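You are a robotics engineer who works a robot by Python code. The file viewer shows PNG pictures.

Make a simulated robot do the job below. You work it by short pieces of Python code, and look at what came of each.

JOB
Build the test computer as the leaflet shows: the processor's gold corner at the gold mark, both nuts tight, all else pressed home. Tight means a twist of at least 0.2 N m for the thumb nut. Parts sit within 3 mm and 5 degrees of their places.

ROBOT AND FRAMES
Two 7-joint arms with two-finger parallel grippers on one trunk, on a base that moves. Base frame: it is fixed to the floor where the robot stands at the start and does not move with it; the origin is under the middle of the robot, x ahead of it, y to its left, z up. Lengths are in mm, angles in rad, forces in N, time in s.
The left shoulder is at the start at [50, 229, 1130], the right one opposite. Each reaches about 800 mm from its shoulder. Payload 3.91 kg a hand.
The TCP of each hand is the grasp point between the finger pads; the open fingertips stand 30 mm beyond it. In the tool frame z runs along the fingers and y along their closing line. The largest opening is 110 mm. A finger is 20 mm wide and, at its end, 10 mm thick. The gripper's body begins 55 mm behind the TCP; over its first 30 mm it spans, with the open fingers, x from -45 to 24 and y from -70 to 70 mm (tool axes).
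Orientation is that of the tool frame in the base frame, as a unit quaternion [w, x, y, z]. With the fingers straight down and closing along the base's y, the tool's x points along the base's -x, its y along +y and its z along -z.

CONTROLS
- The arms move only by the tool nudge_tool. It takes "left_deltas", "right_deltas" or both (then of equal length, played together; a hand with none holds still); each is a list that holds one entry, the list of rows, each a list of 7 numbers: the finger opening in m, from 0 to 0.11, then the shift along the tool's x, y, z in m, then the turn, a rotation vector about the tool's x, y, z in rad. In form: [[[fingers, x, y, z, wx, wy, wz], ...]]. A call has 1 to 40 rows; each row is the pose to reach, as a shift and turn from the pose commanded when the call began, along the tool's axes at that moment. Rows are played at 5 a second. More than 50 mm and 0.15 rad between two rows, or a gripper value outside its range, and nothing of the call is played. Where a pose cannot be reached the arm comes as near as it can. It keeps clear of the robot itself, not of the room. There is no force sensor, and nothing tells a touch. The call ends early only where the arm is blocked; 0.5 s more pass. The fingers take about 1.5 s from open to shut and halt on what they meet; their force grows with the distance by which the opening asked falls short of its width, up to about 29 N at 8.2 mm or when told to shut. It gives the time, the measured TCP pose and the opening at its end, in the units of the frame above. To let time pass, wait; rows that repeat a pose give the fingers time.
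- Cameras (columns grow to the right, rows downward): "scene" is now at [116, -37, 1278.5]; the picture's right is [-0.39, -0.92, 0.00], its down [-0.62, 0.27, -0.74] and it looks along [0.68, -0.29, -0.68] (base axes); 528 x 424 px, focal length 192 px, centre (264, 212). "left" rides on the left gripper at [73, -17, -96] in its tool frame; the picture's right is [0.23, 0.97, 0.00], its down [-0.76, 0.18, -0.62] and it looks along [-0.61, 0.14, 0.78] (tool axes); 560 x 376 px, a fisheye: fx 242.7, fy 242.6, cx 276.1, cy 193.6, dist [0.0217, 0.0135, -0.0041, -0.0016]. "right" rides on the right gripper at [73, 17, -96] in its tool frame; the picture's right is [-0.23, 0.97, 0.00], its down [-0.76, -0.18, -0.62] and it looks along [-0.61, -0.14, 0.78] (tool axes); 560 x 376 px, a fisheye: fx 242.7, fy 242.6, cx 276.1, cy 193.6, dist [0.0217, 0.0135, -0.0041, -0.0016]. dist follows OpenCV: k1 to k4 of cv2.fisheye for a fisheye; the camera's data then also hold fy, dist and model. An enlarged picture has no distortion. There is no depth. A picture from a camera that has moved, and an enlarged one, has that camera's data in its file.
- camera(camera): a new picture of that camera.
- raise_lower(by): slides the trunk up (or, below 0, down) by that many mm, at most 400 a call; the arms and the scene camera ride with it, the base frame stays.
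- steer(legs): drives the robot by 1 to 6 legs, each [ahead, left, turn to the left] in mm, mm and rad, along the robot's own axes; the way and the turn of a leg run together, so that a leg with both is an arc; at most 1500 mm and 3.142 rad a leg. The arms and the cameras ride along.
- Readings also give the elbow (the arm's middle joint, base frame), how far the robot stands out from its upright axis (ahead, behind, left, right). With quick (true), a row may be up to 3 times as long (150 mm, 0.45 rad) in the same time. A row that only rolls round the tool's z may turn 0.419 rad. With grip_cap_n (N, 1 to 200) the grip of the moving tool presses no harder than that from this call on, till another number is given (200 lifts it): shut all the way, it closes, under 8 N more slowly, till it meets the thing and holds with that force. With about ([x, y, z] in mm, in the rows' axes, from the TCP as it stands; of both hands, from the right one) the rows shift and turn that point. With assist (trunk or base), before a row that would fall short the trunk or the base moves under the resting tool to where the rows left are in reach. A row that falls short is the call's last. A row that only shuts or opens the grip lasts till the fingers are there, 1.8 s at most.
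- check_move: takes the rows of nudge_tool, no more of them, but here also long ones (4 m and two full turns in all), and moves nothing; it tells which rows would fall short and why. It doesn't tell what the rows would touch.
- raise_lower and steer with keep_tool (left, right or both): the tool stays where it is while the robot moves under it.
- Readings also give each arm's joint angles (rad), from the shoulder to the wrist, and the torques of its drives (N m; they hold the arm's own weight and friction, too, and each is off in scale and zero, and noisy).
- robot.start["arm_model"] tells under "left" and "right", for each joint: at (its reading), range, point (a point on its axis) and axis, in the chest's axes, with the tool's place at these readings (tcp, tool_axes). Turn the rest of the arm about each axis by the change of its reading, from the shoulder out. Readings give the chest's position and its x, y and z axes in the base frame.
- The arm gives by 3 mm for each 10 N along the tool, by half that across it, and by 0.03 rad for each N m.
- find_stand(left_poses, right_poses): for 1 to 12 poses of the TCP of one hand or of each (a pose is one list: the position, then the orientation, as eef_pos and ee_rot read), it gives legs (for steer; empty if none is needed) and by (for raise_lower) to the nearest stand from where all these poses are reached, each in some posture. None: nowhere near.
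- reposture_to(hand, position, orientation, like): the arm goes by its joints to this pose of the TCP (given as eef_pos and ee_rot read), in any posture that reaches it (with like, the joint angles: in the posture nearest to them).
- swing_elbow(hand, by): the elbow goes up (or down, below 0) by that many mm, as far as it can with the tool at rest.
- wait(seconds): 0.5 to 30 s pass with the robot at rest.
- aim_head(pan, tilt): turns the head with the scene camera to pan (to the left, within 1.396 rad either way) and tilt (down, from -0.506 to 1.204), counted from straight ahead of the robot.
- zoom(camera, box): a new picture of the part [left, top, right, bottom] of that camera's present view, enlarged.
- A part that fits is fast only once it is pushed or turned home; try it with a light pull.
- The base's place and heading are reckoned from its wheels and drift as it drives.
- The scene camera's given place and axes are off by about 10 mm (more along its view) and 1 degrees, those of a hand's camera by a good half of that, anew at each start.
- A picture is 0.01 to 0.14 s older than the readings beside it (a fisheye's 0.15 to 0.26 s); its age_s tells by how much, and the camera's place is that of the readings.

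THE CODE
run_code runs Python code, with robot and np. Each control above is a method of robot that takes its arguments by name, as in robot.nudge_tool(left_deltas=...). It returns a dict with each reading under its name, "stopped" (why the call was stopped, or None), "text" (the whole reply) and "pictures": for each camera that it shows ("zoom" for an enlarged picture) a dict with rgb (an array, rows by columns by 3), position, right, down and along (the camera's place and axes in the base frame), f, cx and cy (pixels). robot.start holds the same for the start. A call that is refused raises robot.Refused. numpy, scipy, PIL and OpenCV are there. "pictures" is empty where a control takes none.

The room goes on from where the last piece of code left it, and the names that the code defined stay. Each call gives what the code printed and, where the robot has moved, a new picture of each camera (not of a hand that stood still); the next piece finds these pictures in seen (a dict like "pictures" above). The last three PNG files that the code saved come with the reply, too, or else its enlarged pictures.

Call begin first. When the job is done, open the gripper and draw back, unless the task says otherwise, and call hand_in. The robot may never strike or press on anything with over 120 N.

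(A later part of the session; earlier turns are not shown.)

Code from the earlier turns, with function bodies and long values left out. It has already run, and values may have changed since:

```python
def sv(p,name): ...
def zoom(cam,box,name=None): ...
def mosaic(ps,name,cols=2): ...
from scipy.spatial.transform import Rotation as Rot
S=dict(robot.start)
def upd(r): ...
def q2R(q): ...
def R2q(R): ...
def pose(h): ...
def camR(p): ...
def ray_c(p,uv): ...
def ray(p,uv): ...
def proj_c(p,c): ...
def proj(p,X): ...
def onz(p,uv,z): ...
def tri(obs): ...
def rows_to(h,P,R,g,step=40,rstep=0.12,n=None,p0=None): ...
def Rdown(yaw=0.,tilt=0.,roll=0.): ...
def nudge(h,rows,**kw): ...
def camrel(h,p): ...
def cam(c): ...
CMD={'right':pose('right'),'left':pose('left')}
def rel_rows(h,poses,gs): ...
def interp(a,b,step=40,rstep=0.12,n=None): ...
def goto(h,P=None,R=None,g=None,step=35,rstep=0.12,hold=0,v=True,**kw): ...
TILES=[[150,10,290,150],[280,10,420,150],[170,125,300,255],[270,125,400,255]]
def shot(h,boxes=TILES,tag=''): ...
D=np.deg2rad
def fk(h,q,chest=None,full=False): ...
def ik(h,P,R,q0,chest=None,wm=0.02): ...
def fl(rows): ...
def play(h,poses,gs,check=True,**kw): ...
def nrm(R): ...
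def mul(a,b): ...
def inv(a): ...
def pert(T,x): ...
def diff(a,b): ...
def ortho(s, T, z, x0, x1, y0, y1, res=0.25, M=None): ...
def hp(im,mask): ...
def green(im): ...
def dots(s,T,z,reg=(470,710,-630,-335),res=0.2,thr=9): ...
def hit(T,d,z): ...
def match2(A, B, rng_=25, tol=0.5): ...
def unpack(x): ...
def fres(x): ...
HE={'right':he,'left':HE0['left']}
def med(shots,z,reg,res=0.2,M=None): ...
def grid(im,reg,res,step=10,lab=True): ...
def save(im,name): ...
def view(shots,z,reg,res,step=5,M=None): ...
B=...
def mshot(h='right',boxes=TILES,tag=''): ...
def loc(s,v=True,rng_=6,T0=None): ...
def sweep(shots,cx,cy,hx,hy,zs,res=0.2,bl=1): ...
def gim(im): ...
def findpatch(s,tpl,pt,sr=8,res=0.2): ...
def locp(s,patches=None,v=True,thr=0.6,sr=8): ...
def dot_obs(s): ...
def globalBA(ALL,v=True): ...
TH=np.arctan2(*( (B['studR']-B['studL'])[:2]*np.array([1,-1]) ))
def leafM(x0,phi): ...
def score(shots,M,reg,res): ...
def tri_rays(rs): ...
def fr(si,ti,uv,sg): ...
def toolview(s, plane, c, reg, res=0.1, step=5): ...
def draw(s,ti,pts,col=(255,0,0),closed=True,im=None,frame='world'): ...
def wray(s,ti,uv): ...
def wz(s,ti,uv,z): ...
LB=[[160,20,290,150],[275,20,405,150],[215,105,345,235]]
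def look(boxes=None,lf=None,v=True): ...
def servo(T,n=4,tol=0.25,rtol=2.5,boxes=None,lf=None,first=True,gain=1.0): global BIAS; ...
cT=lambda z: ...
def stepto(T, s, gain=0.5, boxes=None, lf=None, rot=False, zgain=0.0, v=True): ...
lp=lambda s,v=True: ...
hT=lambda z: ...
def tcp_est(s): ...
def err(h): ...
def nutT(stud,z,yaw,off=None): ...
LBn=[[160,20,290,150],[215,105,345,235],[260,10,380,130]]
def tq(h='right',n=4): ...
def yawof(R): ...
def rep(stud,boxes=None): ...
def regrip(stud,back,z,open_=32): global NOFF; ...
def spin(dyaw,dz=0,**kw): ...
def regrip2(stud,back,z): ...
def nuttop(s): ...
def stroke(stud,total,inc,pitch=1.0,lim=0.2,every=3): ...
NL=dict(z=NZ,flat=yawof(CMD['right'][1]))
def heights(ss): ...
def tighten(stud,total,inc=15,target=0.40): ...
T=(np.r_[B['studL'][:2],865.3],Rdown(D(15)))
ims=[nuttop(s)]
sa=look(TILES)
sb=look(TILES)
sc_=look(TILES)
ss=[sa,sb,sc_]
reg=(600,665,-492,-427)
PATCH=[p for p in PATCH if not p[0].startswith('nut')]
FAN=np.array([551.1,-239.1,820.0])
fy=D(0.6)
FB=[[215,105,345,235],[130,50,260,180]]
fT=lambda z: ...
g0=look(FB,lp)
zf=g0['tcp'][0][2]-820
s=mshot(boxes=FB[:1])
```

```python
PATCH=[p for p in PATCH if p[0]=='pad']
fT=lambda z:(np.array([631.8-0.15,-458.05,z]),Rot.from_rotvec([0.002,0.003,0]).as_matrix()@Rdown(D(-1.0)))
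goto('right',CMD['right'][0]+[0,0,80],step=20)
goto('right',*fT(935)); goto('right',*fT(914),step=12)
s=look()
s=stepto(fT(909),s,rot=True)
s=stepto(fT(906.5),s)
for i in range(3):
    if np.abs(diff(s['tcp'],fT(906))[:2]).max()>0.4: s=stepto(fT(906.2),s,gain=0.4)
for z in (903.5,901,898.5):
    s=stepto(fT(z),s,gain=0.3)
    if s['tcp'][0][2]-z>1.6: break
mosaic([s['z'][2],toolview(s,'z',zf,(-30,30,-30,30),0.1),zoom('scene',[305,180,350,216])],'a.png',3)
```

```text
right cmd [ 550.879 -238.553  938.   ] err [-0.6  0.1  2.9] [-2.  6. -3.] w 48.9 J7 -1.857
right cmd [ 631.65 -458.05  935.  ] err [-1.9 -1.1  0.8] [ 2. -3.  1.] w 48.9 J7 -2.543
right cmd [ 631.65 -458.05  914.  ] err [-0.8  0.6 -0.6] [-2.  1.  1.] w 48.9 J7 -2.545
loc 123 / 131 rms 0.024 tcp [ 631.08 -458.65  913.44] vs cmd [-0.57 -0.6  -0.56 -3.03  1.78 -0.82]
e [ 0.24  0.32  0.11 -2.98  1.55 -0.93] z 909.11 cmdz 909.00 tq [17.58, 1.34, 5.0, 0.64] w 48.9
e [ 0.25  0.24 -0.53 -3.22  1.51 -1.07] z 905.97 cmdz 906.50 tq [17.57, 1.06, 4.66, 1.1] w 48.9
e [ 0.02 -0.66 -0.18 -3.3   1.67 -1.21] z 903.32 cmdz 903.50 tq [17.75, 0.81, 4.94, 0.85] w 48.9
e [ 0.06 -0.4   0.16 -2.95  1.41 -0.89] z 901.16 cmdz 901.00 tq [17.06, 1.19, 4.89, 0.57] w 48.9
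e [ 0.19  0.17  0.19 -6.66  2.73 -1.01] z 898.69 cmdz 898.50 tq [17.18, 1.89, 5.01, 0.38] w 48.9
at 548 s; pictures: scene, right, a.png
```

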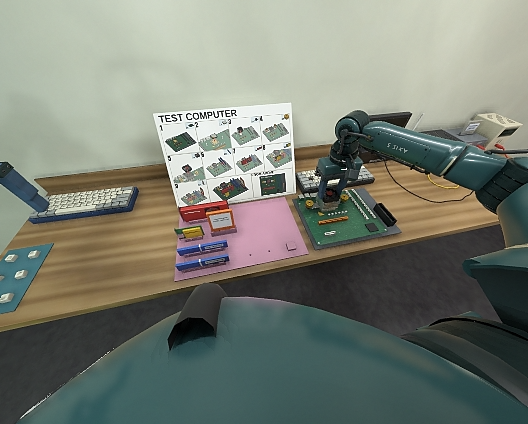

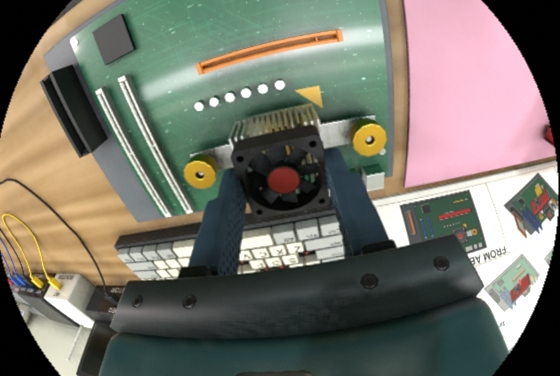

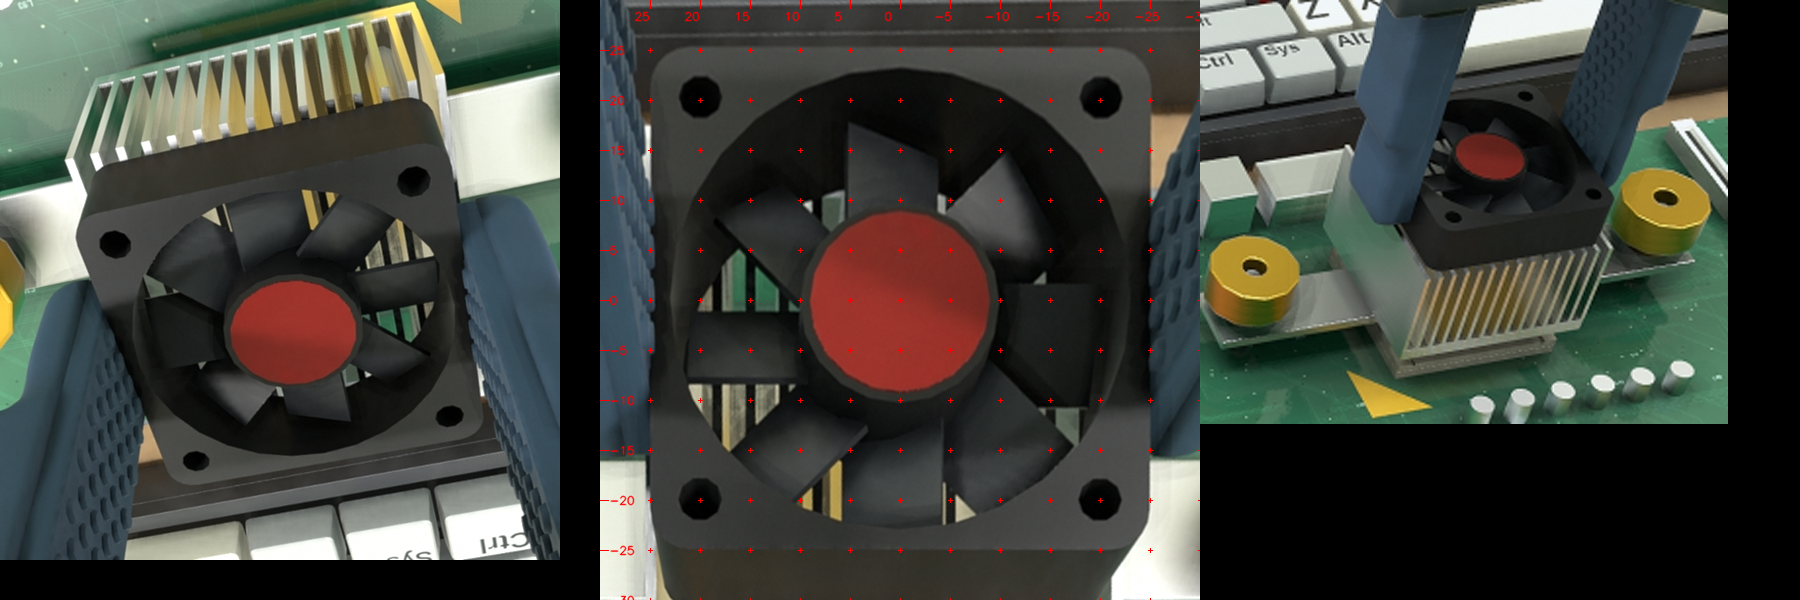

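```python
def press(zs,boxes=None,view_=None):
    out=[]
    for z in zs:
        goto('right',np.r_[CMD['right'][0][:2],z],step=2.5,v=False)
        s=look(boxes,v=False); out.append(s)
        print('cmd %.1f z %.2f gap %.1f'%(z,s['tcp'][0][2],s['tcp'][0][2]-z),'xy',s['tcp'][0][:2].round(2),'rot',diff(s['tcp'],CMD['right'])[3:].round(1),'tq',S['right_joint torques'][:4],'w',s['w'])
    return out
o=press([896,893.5,891,898.7,901])
mosaic([toolview(s,'z',zf,(-30,30,-30,30),0.12) for s in (o[2],o[4])],'a.png',3)
```

```text
cmd 896.0 z 898.68 gap 2.7 xy [ 631.83 -457.9 ] rot [-7.4  3.1 -1.4] tq [15.98, 1.85, 4.55, 0.21] w 48.9
cmd 893.5 z 898.66 gap 5.2 xy [ 631.82 -457.9 ] rot [-7.   2.1 -1.4] tq [12.33, 1.32, 2.93, 0.27] w 48.9
cmd 891.0 z 898.65 gap 7.7 xy [ 631.8  -457.91] rot [-6.6  1.1 -1.4] tq [10.83, 0.53, 1.94, 0.29] w 48.9
cmd 898.7 z 898.66 gap -0.0 xy [ 631.82 -457.91] rot [-6.4  1.8 -1.3] tq [19.61, 0.49, 5.7, 1.22] w 48.9
cmd 901.0 z 901.77 gap 0.8 xy [ 631.92 -458.11] rot [ 0.9  1.  -1.6] tq [16.91, 1.3, 4.82, 0.61] w 48.9
at 553 s; pictures: scene, a.png
```

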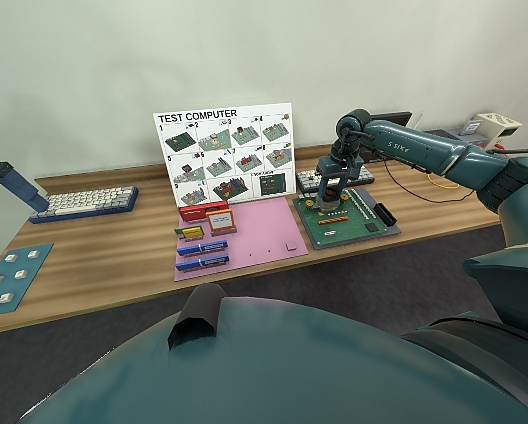

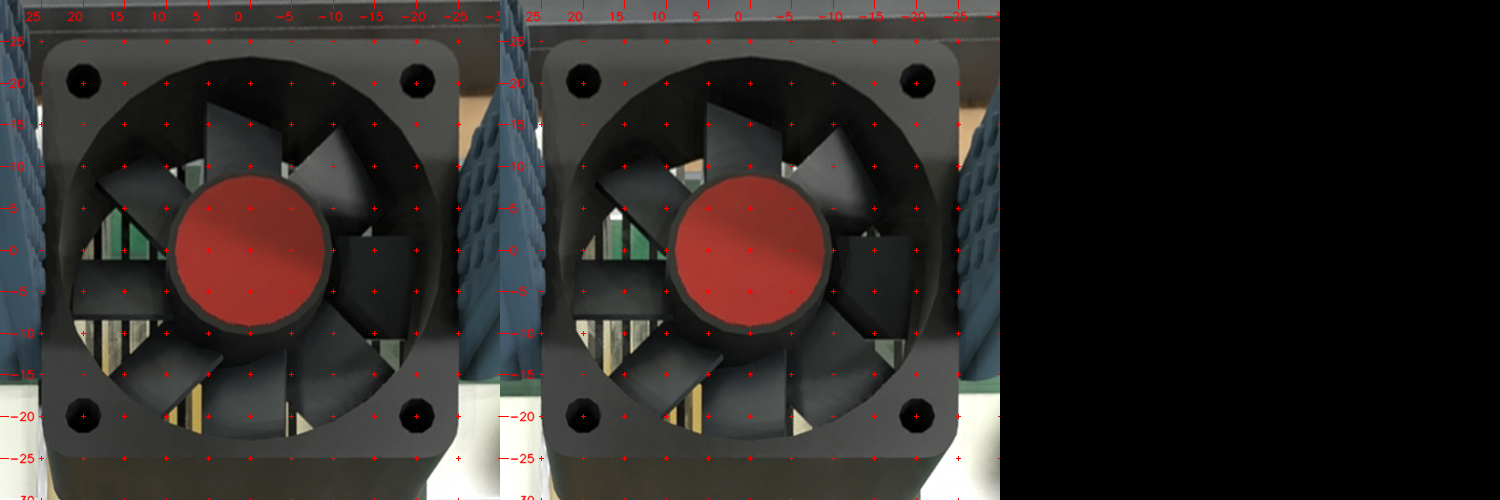

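```python
o=press([900,899.3,898.7,897.5,895,890,886,892,897,898.7,899.2,899.7,900.2,900.7,901.2],boxes=LB[:2])
o2=look(); mosaic([toolview(o2,'z',zf,(-30,30,-30,30),0.12),zoom('scene',[310,185,345,213])],'a.png',2)
```

```text
cmd 900.0 z 900.48 gap 0.5 xy [ 631.81 -458.12] rot [ 0.6  1.5 -1.3] tq [17.73, 1.07, 4.88, 0.78] w 48.9
cmd 899.3 z 899.36 gap 0.1 xy [ 631.83 -458.08] rot [ 0.6  1.5 -1.3] tq [17.62, 1.11, 4.69, 1.11] w 48.9
cmd 898.7 z 899.43 gap 0.7 xy [ 631.83 -458.07] rot [ 0.6  1.4 -1.3] tq [17.7, 1.34, 4.87, 0.8] w 48.9
cmd 897.5 z 898.72 gap 1.2 xy [ 631.86 -458.05] rot [-1.2  1.2 -1.5] tq [16.92, 1.48, 4.26, 0.86] w 48.9
cmd 895.0 z 898.62 gap 3.6 xy [ 631.87 -457.93] rot [-4.4  1.  -1.8] tq [14.37, 0.87, 3.42, 0.73] w 48.9
cmd 890.0 z 898.54 gap 8.5 xy [ 631.92 -457.84] rot [-6.7  0.8 -2.2] tq [10.13, 0.59, 2.09, 0.57] w 48.9
cmd 886.0 z 898.44 gap 12.4 xy [ 631.9  -457.84] rot [-5.3 -2.9 -2.3] tq [6.29, 0.37, 0.57, 0.27] w 49.0
cmd 892.0 z 898.46 gap 6.5 xy [ 631.97 -457.82] rot [-5.1 -2.6 -2.2] tq [11.07, 0.29, 2.58, 0.44] w 49.0
cmd 897.0 z 898.59 gap 1.6 xy [ 632.08 -457.93] rot [-1.5 -0.5 -1.7] tq [15.4, 1.15, 4.26, 0.74] w 49.0
cmd 898.7 z 899.58 gap 0.9 xy [ 632.08 -458.06] rot [ 0.6  1.9 -1.5] tq [18.06, 1.2, 4.76, 0.81] w 49.0
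cmd 899.2 z 899.62 gap 0.4 xy [ 632.13 -458.  ] rot [ 0.5  1.3 -1.3] tq [17.25, 1.26, 4.59, 0.89] w 49.0
cmd 899.7 z 900.48 gap 0.8 xy [ 631.83 -458.56] rot [ 0.9  1.1 -1.2] tq [17.61, 1.21, 4.51, 0.79] w 49.0
cmd 900.2 z 901.44 gap 1.2 xy [ 631.87 -458.54] rot [ 0.6  1.3 -1.4] tq [17.79, 1.3, 4.56, 0.59] w 49.0
cmd 900.7 z 901.38 gap 0.7 xy [ 631.85 -458.54] rot [ 0.6  1.3 -1.3] tq [17.64, 1.49, 4.78, 0.85] w 49.0
cmd 901.2 z 901.36 gap 0.2 xy [ 631.84 -458.54] rot [ 0.6  1.3 -1.3] tq [17.91, 1.21, 4.75, 0.7] w 49.0
loc 110 / 120 rms 0.020 tcp [ 631.85 -458.53  901.35] vs cmd [ 0.13 -0.86  0.15  0.58  1.41 -1.33]
at 569 s; pictures: scene, a.png
```

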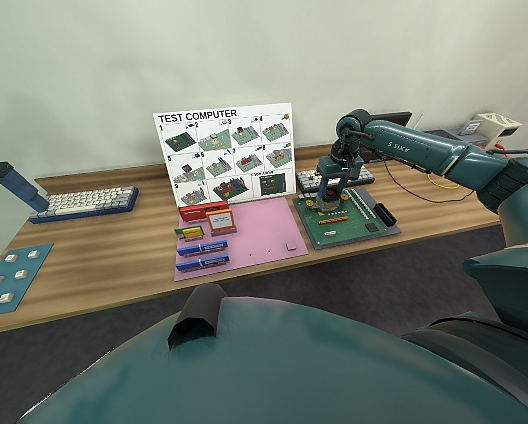

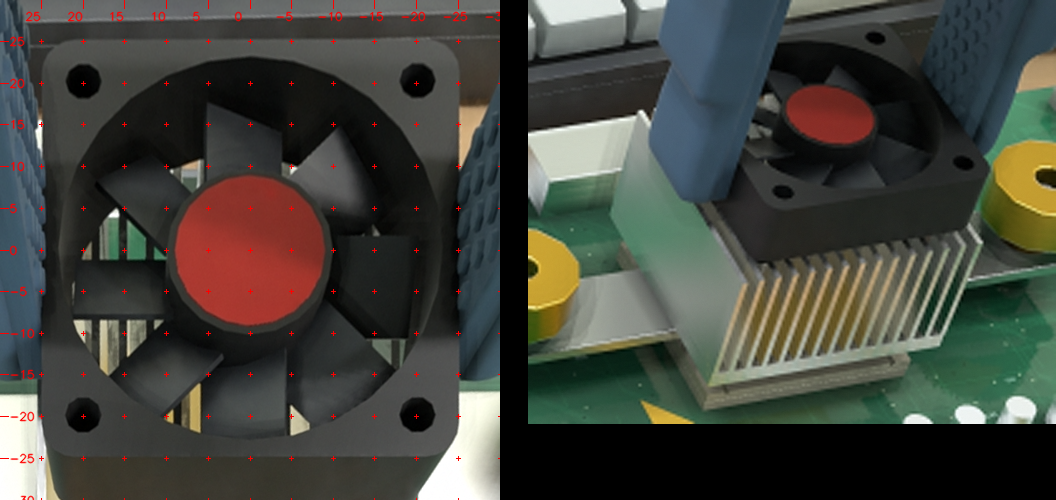

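```python
goto('right',np.r_[CMD['right'][0][:2],920],step=4)
upd(robot.wait(seconds=1))
s=look()
s=stepto(fT(909),s)
s=stepto(fT(906.5),s)
for i in range(3):
    if np.abs(diff(s['tcp'],fT(906))[:2]).max()>0.4: s=stepto(fT(906.2),s,gain=0.4)
for z in (903.5,901):
    s=stepto(fT(z),s,gain=0.3)
o=press([899.8,898.5,896,892,896,898,898.7],boxes=LB[:2])
```

```text
right cmd [ 631.716 -457.667  920.   ] err [ 0.6 -1.3  0.1] [1. 2. 1.] w 49.0 J7 -2.546
loc 127 / 133 rms 0.017 tcp [ 631.78 -458.38  920.27] vs cmd [ 0.06 -0.71  0.27  0.63  1.25 -1.3 ]
e [ 0.42  0.88  0.97  2.05  0.48 -1.15] z 909.97 cmdz 909.00 tq [17.71, 0.99, 4.58, 0.88] w 49.0
e [-0.32  0.   -0.33  1.98  0.35 -1.06] z 906.17 cmdz 906.50 tq [17.65, 1.13, 4.86, 0.88] w 49.0
e [-0.32  0.16  0.52  2.12  0.45 -0.8 ] z 904.02 cmdz 903.50 tq [18.11, 1.02, 4.67, 0.79] w 49.0
e [-0.16  0.08  0.32  1.94  0.52 -0.95] z 901.32 cmdz 901.00 tq [17.39, 1.41, 5.12, 0.79] w 49.0
cmd 899.8 z 900.08 gap 0.3 xy [ 631.48 -457.95] rot [ 0.6  1.6 -1.3] tq [17.84, 1.24, 4.68, 0.76] w 49.0
cmd 898.5 z 898.57 gap 0.1 xy [ 631.76 -457.93] rot [-4.1 -1.6 -1.4] tq [16.26, 1.64, 4.41, 1.02] w 49.0
cmd 896.0 z 898.57 gap 2.6 xy [ 631.77 -457.92] rot [-4.4 -1.4 -1.6] tq [14.74, 1.19, 3.77, 0.57] w 49.0
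cmd 892.0 z 898.56 gap 6.6 xy [ 631.75 -457.94] rot [-4.1 -2.  -1.4] tq [10.79, 1.69, 2.21, 0.24] w 49.0
cmd 896.0 z 898.57 gap 2.6 xy [ 631.76 -457.94] rot [-4.  -1.6 -1.5] tq [15.08, 1.73, 3.85, 0.3] w 49.0
cmd 898.0 z 898.57 gap 0.6 xy [ 631.76 -457.96] rot [-3.7 -1.5 -1.1] tq [16.96, 2.45, 4.22, 0.24] w 49.0
cmd 898.7 z 898.57 gap -0.1 xy [ 631.76 -457.95] rot [-3.8 -1.4 -1.1] tq [17.14, 2.27, 4.21, 0.42] w 49.0
at 582 s; pictures: scene, 1784_zoom.png, 1788_zoom.png, 1789_zoom.png
```

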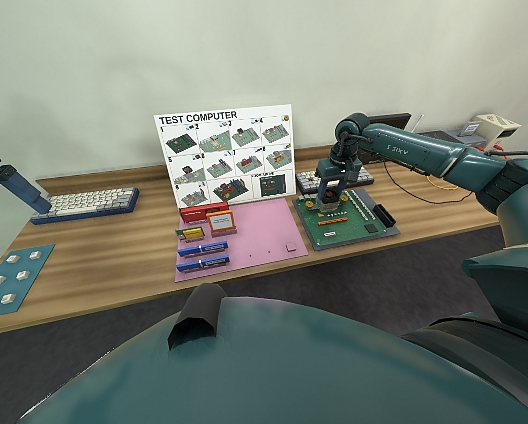

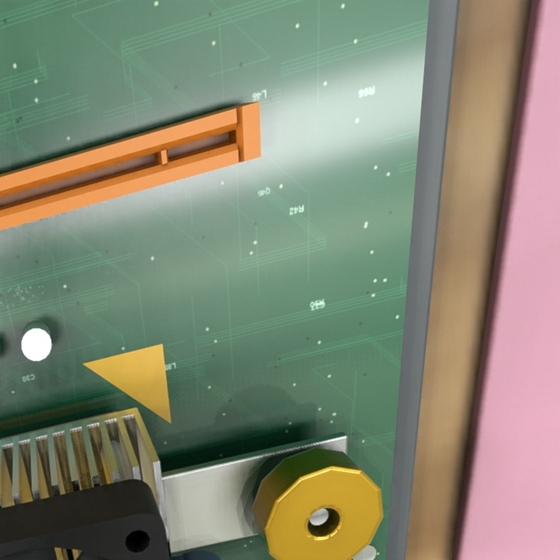

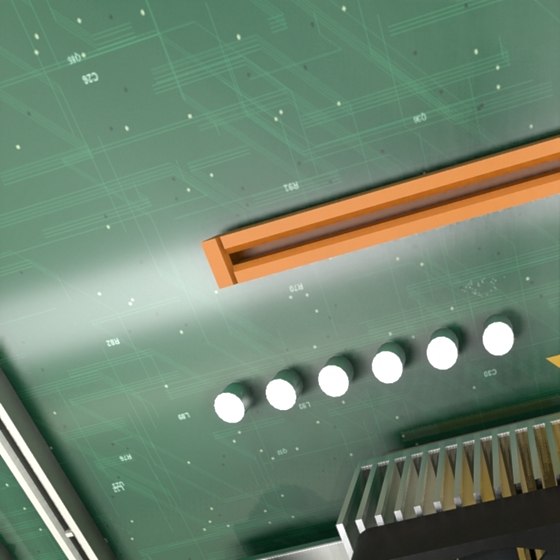

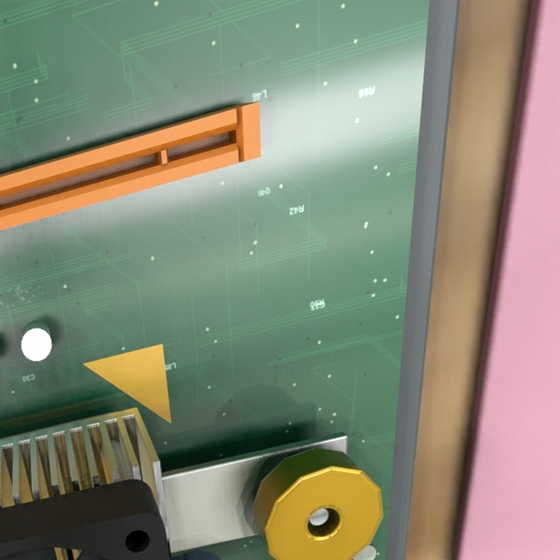

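```python
o=press([899.3,899.7,898.2],boxes=LB[:2])
if o[1]['tcp'][0][2]<898.8:
    goto('right',g=60,hold=3)
    goto('right',CMD['right'][0]+[0,0,30],step=10)
    sa=look()
    goto('right',[600,-470,950],Rdown(D(-90))); sb=look(TILES)
    print([round(sweep([sa,sb],cx,cy,4,4,np.arange(876,884,.1))[0],1) for cx,cy in ((652,-438),(651.5,-478),(612,-438.5),(611.5,-478.5))])
    mosaic([view([sa,sb],879.6,(600,665,-492,-427),0.11),zoom('scene',[305,180,350,216])],'a.png',2)
```

```text
cmd 899.3 z 898.58 gap -0.7 xy [ 631.75 -457.96] rot [-3.8 -1.5 -1.5] tq [18.05, 2.28, 4.68, 0.56] w 49.0
cmd 899.7 z 898.57 gap -1.1 xy [ 631.78 -457.96] rot [-3.7 -0.9 -1.1] tq [19.09, 2.73, 5.02, 0.51] w 49.0
cmd 898.2 z 898.57 gap 0.4 xy [ 631.76 -457.95] rot [-3.7 -1.  -1.1] tq [16.92, 2.44, 4.5, 0.42] w 49.0
right cmd [ 631.634 -457.99   898.2  ] err [-0.2 -0.6  0.5] [-6. -2. -1.] w 60.0 J7 -2.55
right cmd [ 631.634 -457.99   928.2  ] err [ 0.1 -1.   0.6] [-6. -2. -1.] w 60.0 J7 -2.541
loc 135 / 141 rms 0.018 tcp [ 631.5  -458.26  929.06] vs cmd [-0.13 -0.27  0.86 -3.66 -1.59 -1.22]
right cmd [ 600. -470.  950.] err [ 0.3 -0.7  0.4] [-4. -1. -2.] w 60.0 J7 -0.962
loc 189 / 193 rms 0.022 tcp [ 599.9  -470.42  950.36] vs cmd [-0.1  -0.42  0.36 -2.85 -0.67  0.11]
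[np.float64(879.6), np.float64(879.9), np.float64(879.6), np.float64(879.9)]
at 591 s; pictures: scene, right, a.png
```

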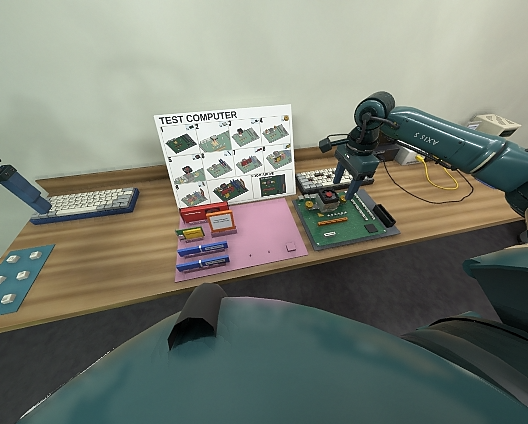

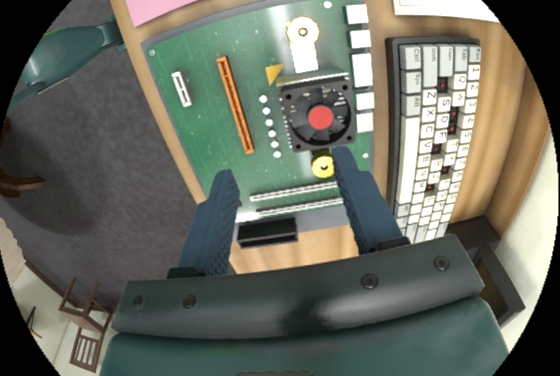

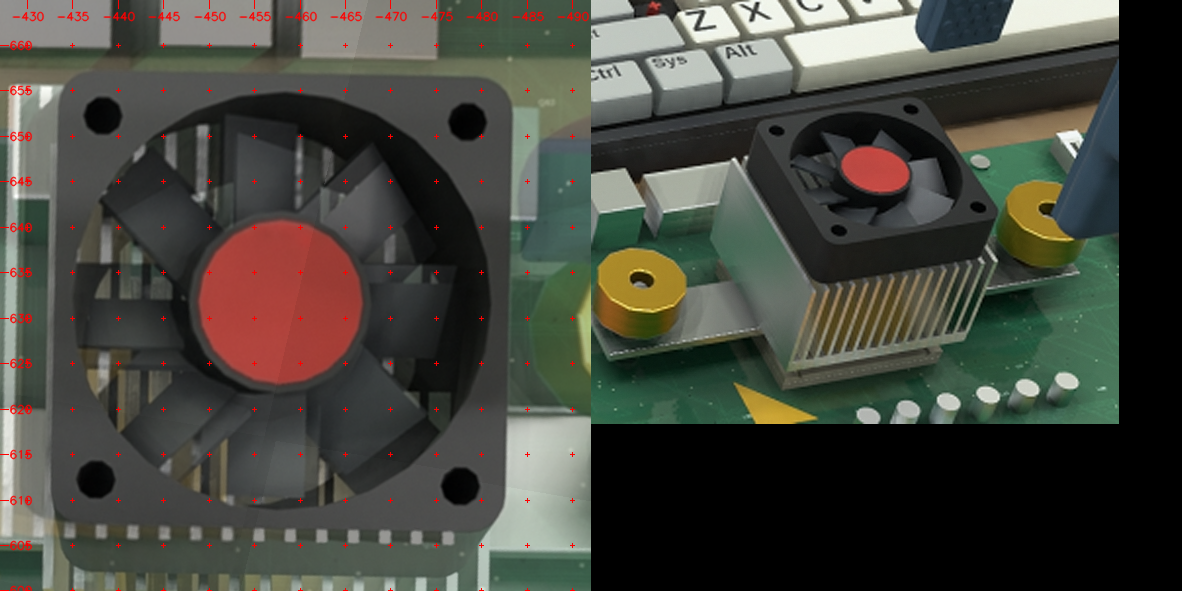

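```python
RA=np.array([512.7,-51.8,840.8]); RB=np.array([557.7,-52.6,840.8]); ry=D(-90.87)
goto('right',[560,-400,980],Rdown(ry),g=22)
goto('right',[RA[0],RA[1],980])
goto('right',[RA[0],RA[1],885],step=20)
RBX=[[215,105,345,235],[200,10,330,140],[235,170,335,270]]
s=mshot(boxes=RBX); s['tcp']=tcp_est(s); print(diff(s['tcp'],s['cmd']))
mosaic(s['z'],'a.png',3); save(view([s],840.8,(495,570,-130,25),0.125),'b.png')
```

```text
right cmd [ 560. -400.  980.] err [-0.3 -0.4  2. ] [ 1. -1.  1.] w 21.8 J7 -0.67
right cmd [512.7 -51.8 980. ] err [-1.2 -2.4 -0.1] [-0.  0.  1.] w 21.8 J7 0.044
right cmd [512.7 -51.8 885. ] err [ 0.6 -0.1  0.3] [ 3. -0.  1.] w 21.8 J7 0.017
[ 0.37  -0.468  0.619  2.395 -0.11   1.443]
at 597 s; pictures: scene, right, a.png, b.png
```

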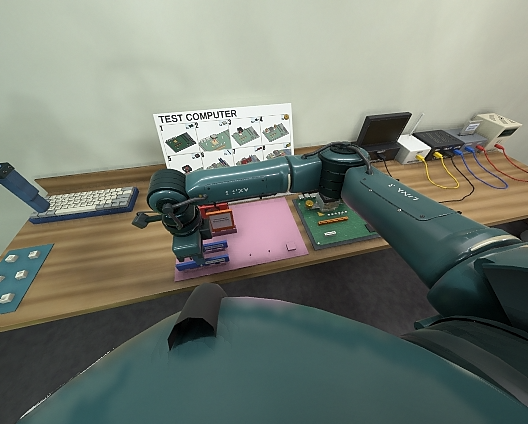

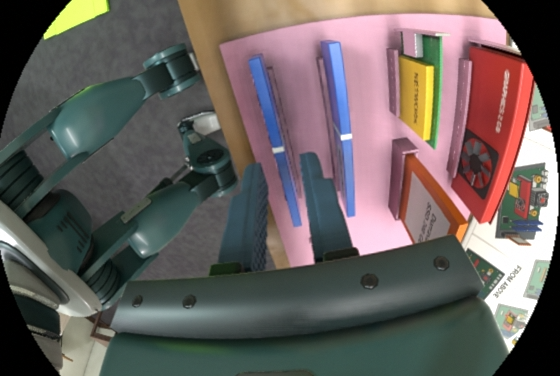

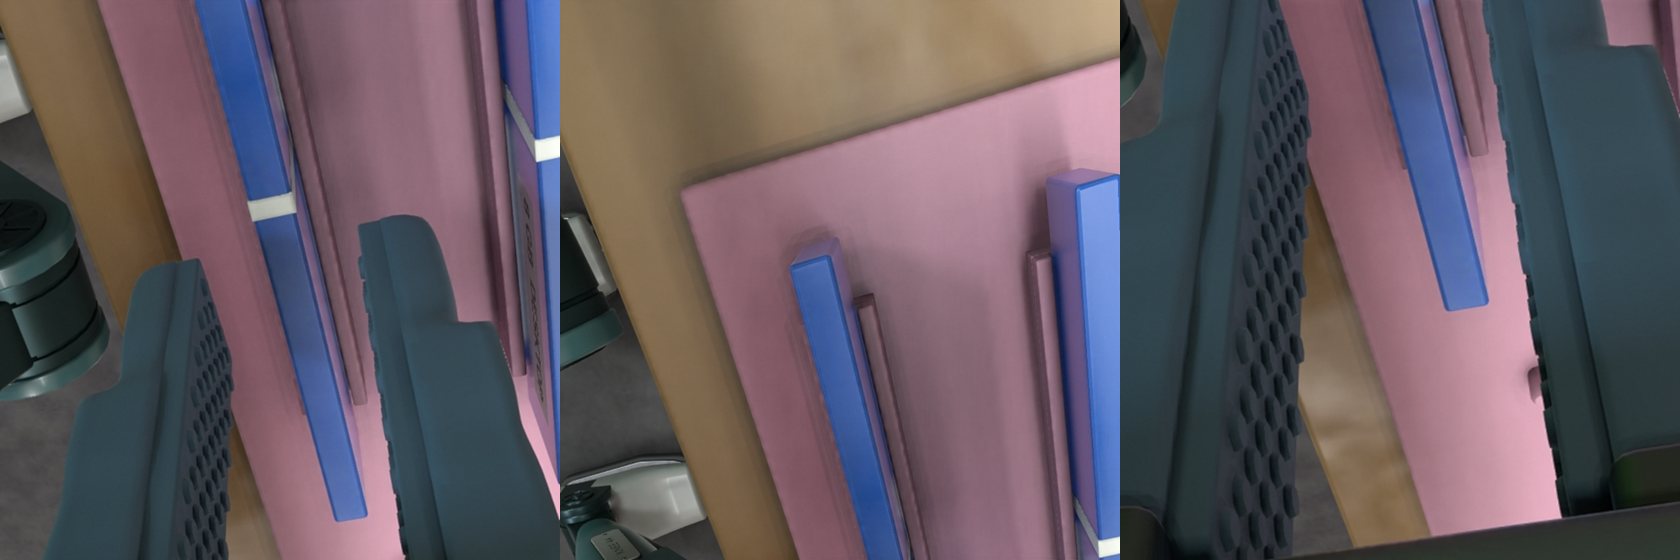

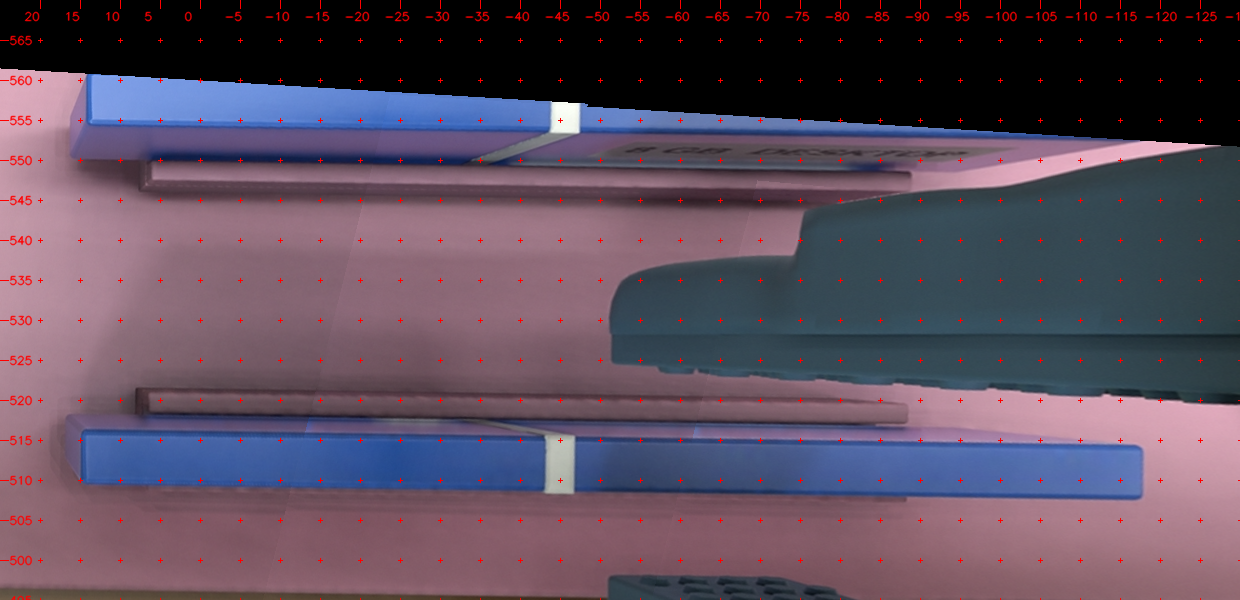

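```python
goto('right',[511.7,-51.2,870],step=8)
goto('right',[511.7,-51.2,855.5],step=8)
s=mshot(boxes=RBX); s['tcp']=tcp_est(s); zr=s['tcp'][0][2]-840.8; print(zr)
a=toolview(s,'z',zr,(-75,75,-15,15),0.125)
goto('right',g=0,hold=3); s=mshot(boxes=RBX); print(s['w']); b=toolview(s,'z',zr,(-75,75,-15,15),0.125)
goto('right',CMD['right'][0]+[0,0,30],step=6); s=mshot(boxes=RBX); print(s['w'],S['right_joint torques']); c=toolview(s,'z',zr,(-75,75,-15,15),0.125)
mosaic([a,b,c],'a.png',3)
mosaic([zoom('scene',[165,225,245,285]),s['z'][1]],'b.png',2)
```

```text
right cmd [511.7 -51.2 870. ] err [-0.4  0.4  1.3] [ 1. -1.  1.] w 21.8 J7 0.017
right cmd [511.7 -51.2 855.5] err [-2.   1.4  1.5] [ 3. -0.  1.] w 21.8 J7 0.016
16.62025619857775
right cmd [511.7 -51.2 855.5] err [-1.3 -1.4  1.8] [ 3. -3.  1.] w 5.7 J7 0.017
5.7
right cmd [511.7 -51.2 885.5] err [-1.  -0.7  0.6] [4. 1. 1.] w 5.7 J7 0.026
5.7 [18.39, -1.55, 4.9, 1.04, -0.07, -0.08, -0.01]
at 603 s; pictures: scene, right, a.png, b.png
```

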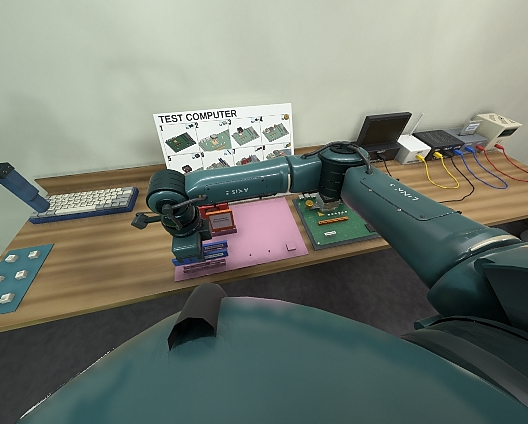

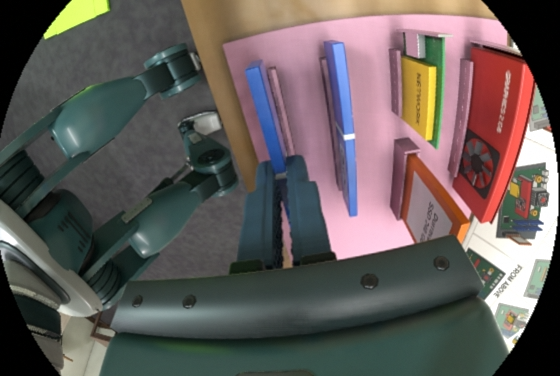

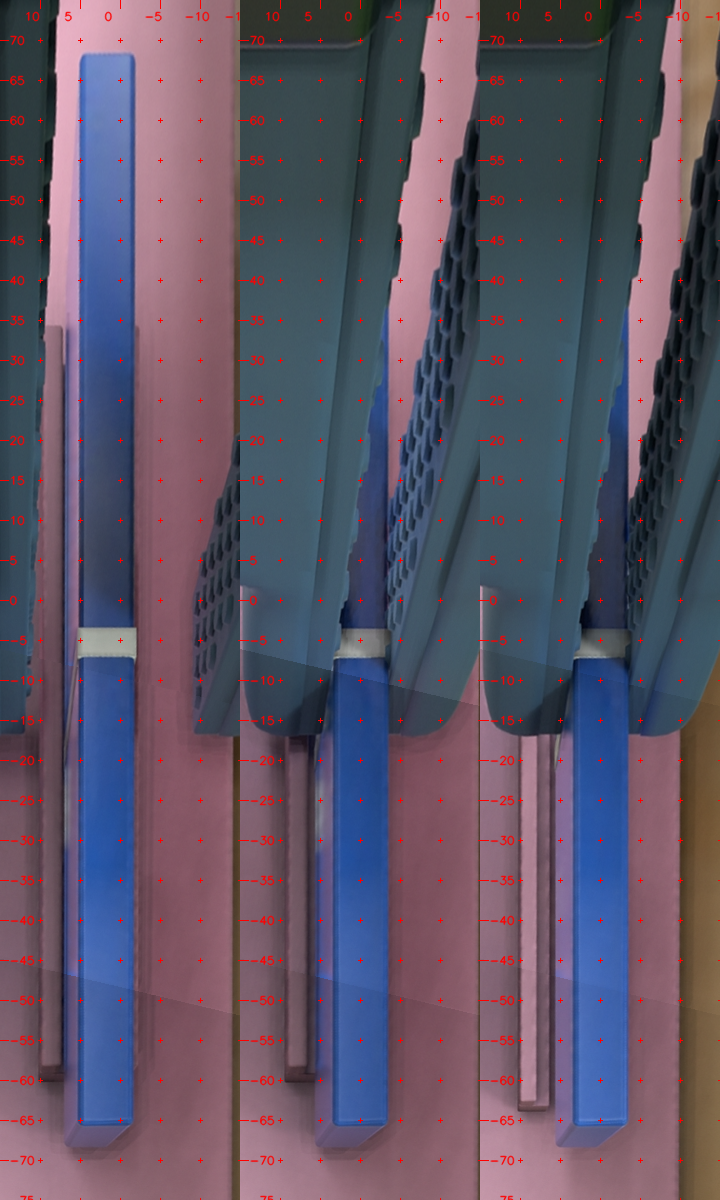

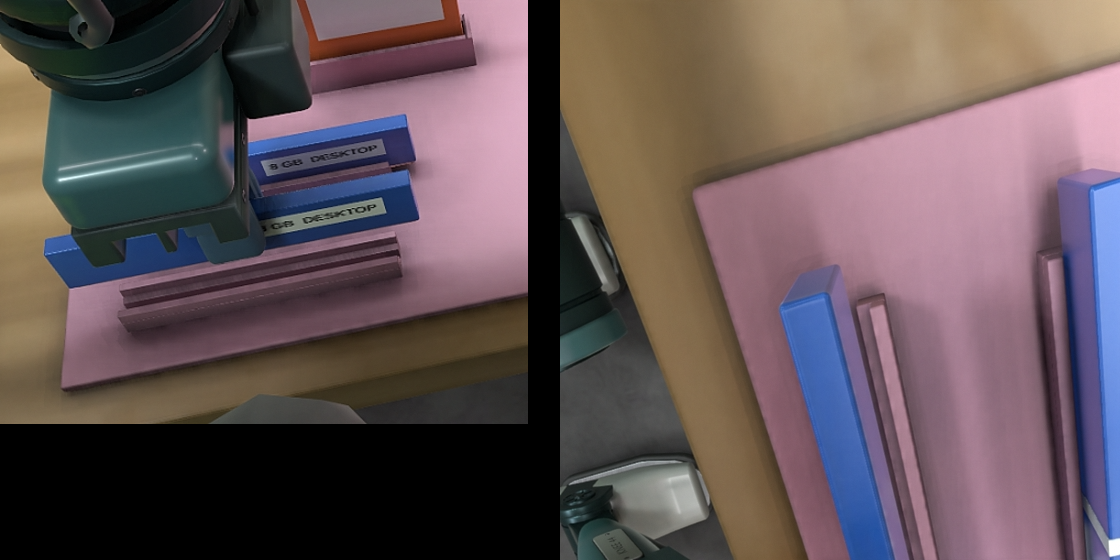

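```python
goto('right',[512,-51,990],step=25)
goto('right',[530,-20,1000],Rdown(D(-0.98)))
CMD['left']=pose('left')
RL=Rot.from_euler('x',D(-50)).as_matrix()@Rdown(D(-90))
goto('left',[545,230,1040],Rdown(D(-90)))
goto('left',[545,170,980],RL)
print(S['last']['text'])
```

```text
right cmd [512. -51. 990.] err [-0.5 -1.   1.3] [ 3. -0.  1.] w 5.7 J7 0.044
right cmd [ 530.  -20. 1000.] err [-1.5 -1.1  1.2] [4. 2. 1.] w 5.7 J7 -1.593
Traceback (most recent call last):
  File "code73", line 6, in <module>
    goto('left',[545,230,1040],Rdown(D(-90)))
    ~~~~^^^^^^^^^^^^^^^^^^^^^^^^^^^^^^^^^^^^^
  File "code8", line 29, in goto
    r=play(h,ps,[g]*len(ps),**kw)
  File "code13", line 9, in play
    if 'every row is in reach' not in c['text']: raise RuntimeError(c['text'])
                                                 ^^^^^^^^^^^^^^^^^^^^^^^^^^^^^
RuntimeError: left hand would fall short: row 6, 7, 8, 9, 10, 11, 12, 13, 14 (row 6: joint 6, 7 at its end (1 is at the shoulder); short by 3.0 mm and 0.122 rad; another posture of the arm reaches the last pose; with assist the robot looks for a place from which the rows are in reach)
at 607 s; pictures: scene, right
```

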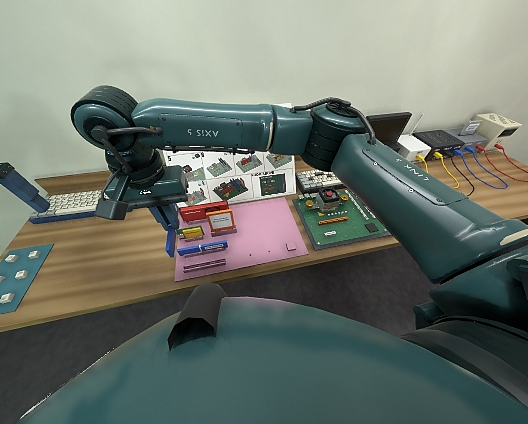

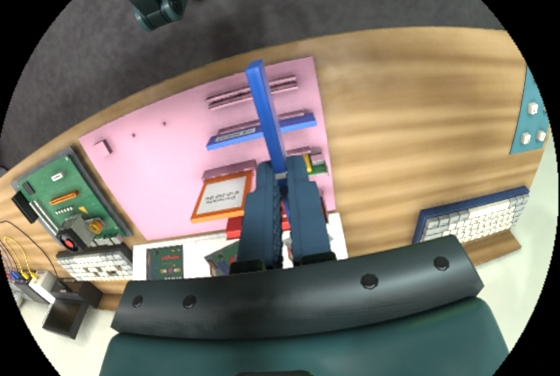

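```python
goto('left',[545,270,1050],Rdown(D(0)))
goto('left',[545,270,1040],Rdown(D(135)))
goto('left',[545,270,1040],Rdown(D(270)))
goto('left',[545,160,970],RL)
print(S['last']['text'])
```

```text
left cmd [ 545.  270. 1050.] err [-1.3  1.  -0.1] [-2.  0.  5.] w 109.9 J7 -2.621
left cmd [ 545.  270. 1040.] err [ 0.5  1.  -0.8] [-3.  3. -1.] w 109.9 J7 -0.267
left cmd [ 545.  270. 1040.] err [ 0.  -0.6 -0.6] [ 1. -1.  2.] w 109.9 J7 2.087
left cmd [545. 160. 970.] err [-0.9 -0.4 -1. ] [ 7.  1. -1.] w 109.9 J7 1.742
t: 619.6
left_eef_pos: [544.1, 158.9, 969.0]
left_ee_rot: [0.296, 0.642, 0.642, -0.297]
left_gripper_width: 109.9
left_joint angles: [1.337, 1.381, -1.477, 1.782, -0.785, 1.19, 1.742]
left_joint torques: [11.74, 3.07, 6.66, 0.81, 0.83, -0.06, -0.07]
left_elbow: [261.6, 402.8, 1130.4]
right_eef_pos: [530.8, -20.8, 1000.7]
right_ee_rot: [-0.001, 0.009, 1.0, 0.002]
right_gripper_width: 5.7
right_joint angles: [1.555, -0.059, -1.414, 1.47, -1.6, 1.721, -1.593]
right_joint torques: [19.01, -0.74, 4.69, 0.34, -0.03, -0.08, 0.0]
right_elbow: [498.3, -316.9, 1144.8]
left joints allow a turn about the tool's z of: [4.712, -1.222]
trunk travel left (down, up): [-366.0, 137.0]
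robot x, y, heading: [137.2, -127.7, 0.002]
stands out: [477.0, 295.0, 588.0, 295.0]
chest position: [138.7, -127.5, 1146.6]
chest axes: [[1.0, 0.0043, 0.0], [-0.0043, 1.0, 0.0], [0.0, 0.0, 1.0]]
head pan, tilt: [-0.248, 0.848]
at 620 s; pictures: scene, left
```

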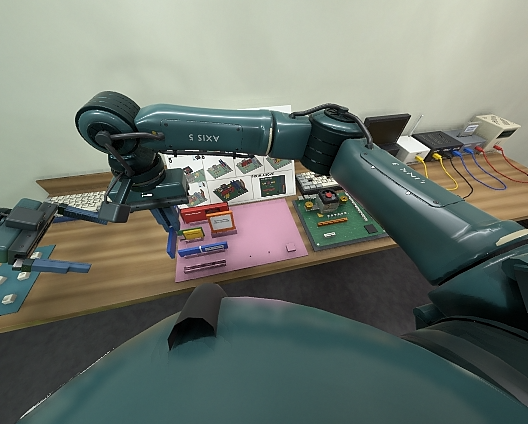

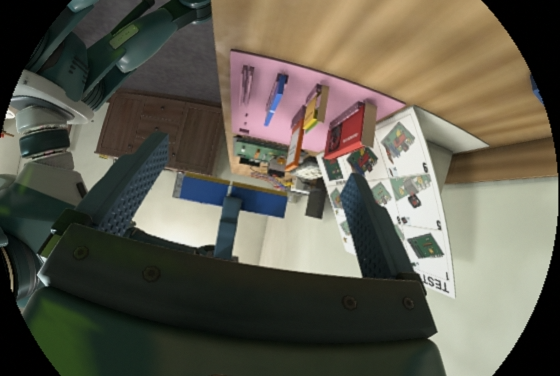

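```python
def sideview(boxes,reg,y=0,res=0.125,step=5):
    sl=shot('left',boxes); Tl=mul(tcp_est(sl),HE['left'])
    sr=dict(h='right',q=np.array(S['right_joint angles']),meas=pose('right'),chest=sl['chest']); Tr=tcp_est(sr)
    sl['T']=mul(inv(Tr),Tl)
    M=(np.array([0,y,0.]),np.array([[0,0,-1.],[1,0,0],[0,-1,0]]).T)   # up=-z, left=+x
    sl['M']=M
    return sl,grid(ortho(sl,sl['T'],0,*reg,res,M)[0],reg,res,step)
sl,im=sideview([[165,155,240,230],[225,160,300,235]],(-65,0,-80,80)); save(im,'a.png'); print(sl['T'][0])
```

```text
[  8.367 301.166  27.539]
at 620 s; pictures: scene, a.png
```

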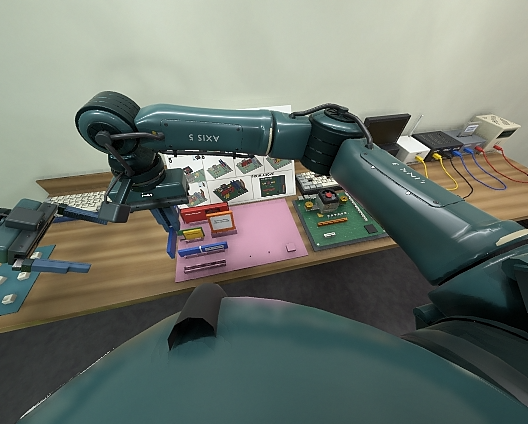

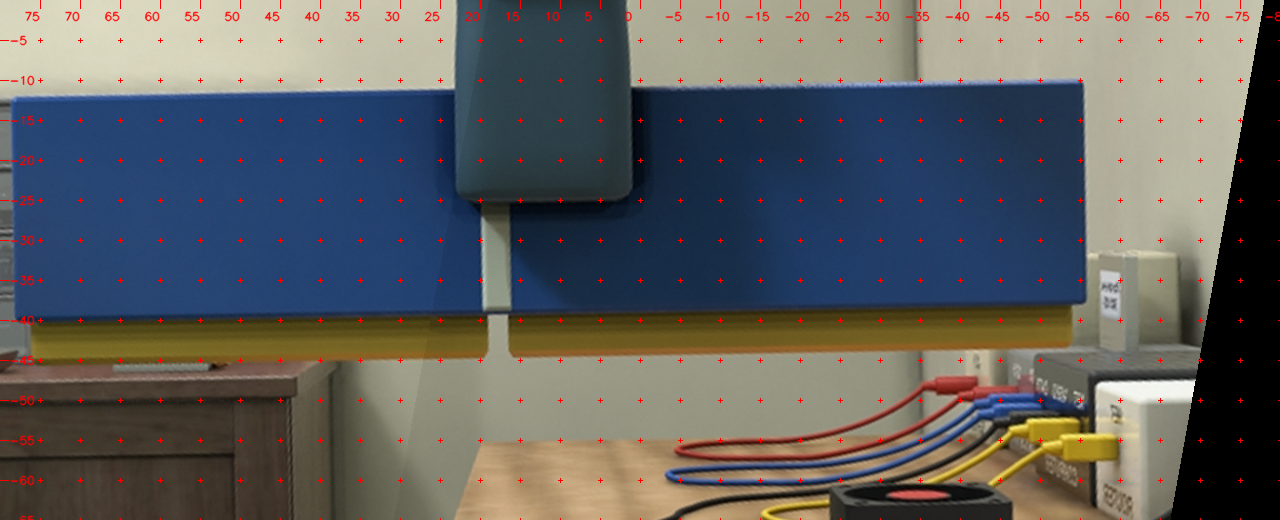

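```python
def partT(slot,off,z,yaw,tilt=(0,0)):
    R=Rot.from_rotvec([tilt[0]/1000,tilt[1]/1000,0]).as_matrix()@Rdown(yaw); o=R@np.array(off,float)
    return (np.array([slot[0]-o[0],slot[1]-o[1],z]),R)
roff=np.array([-0.7,0,48.8])
rT=lambda z: partT(B['ram2'],roff,z,TH)
def tip_err(s,slot,off,half):
    T=s['tcp']; out=[]
    for sg in (1,-1):
        p=T[0]+T[1]@(np.array(off,float)+[sg*half,0,0]); out.append(p)
    c=(out[0]+out[1])/2; d=out[0]-out[1]
    return (c-slot).round(2)
goto('right',[580,-330,990]); goto('right',*rT(960)); goto('right',*rT(890),step=15)
s=look()
s=stepto(rT(882),s,rot=True); print(tip_err(s,B['ram2'],roff,65))
s=stepto(rT(878),s); print(tip_err(s,B['ram2'],roff,65))
mosaic(s['z']+[toolview(s,'z',15.7,(-75,-5,-35,35),0.125)],'a.png',2)
```

```text
right cmd [ 580. -330.  990.] err [-0.8  0.3  1.4] [ 4. -0.  1.] w 5.7 J7 -2.091
right cmd [ 611.849 -587.586  960.   ] err [ 1.7 -1.9  1.1] [ 4. -0.  1.] w 5.7 J7 -2.894
right cmd [ 611.849 -587.586  890.   ] err [-0.7  1.1  1.7] [ 2. -0. -1.] w 5.7 J7 -2.89
loc 76 / 82 rms 0.016 tcp [ 612.11 -587.81  890.54] vs cmd [ 0.26 -0.23  0.54  1.68  0.54 -1.88]
e [ 0.32  0.22  0.16  1.95  0.73 -1.67] z 882.16 cmdz 882.00 tq [15.92, 2.5, 4.61, 0.56] w 5.7
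[0.29 0.31 6.84]
e [-0.65  0.4   1.14  1.9   0.63 -1.74] z 879.14 cmdz 878.00 tq [15.68, 2.47, 4.61, 0.55] w 5.7
[-0.68  0.49  3.82]
at 629 s; pictures: scene, right, a.png
```

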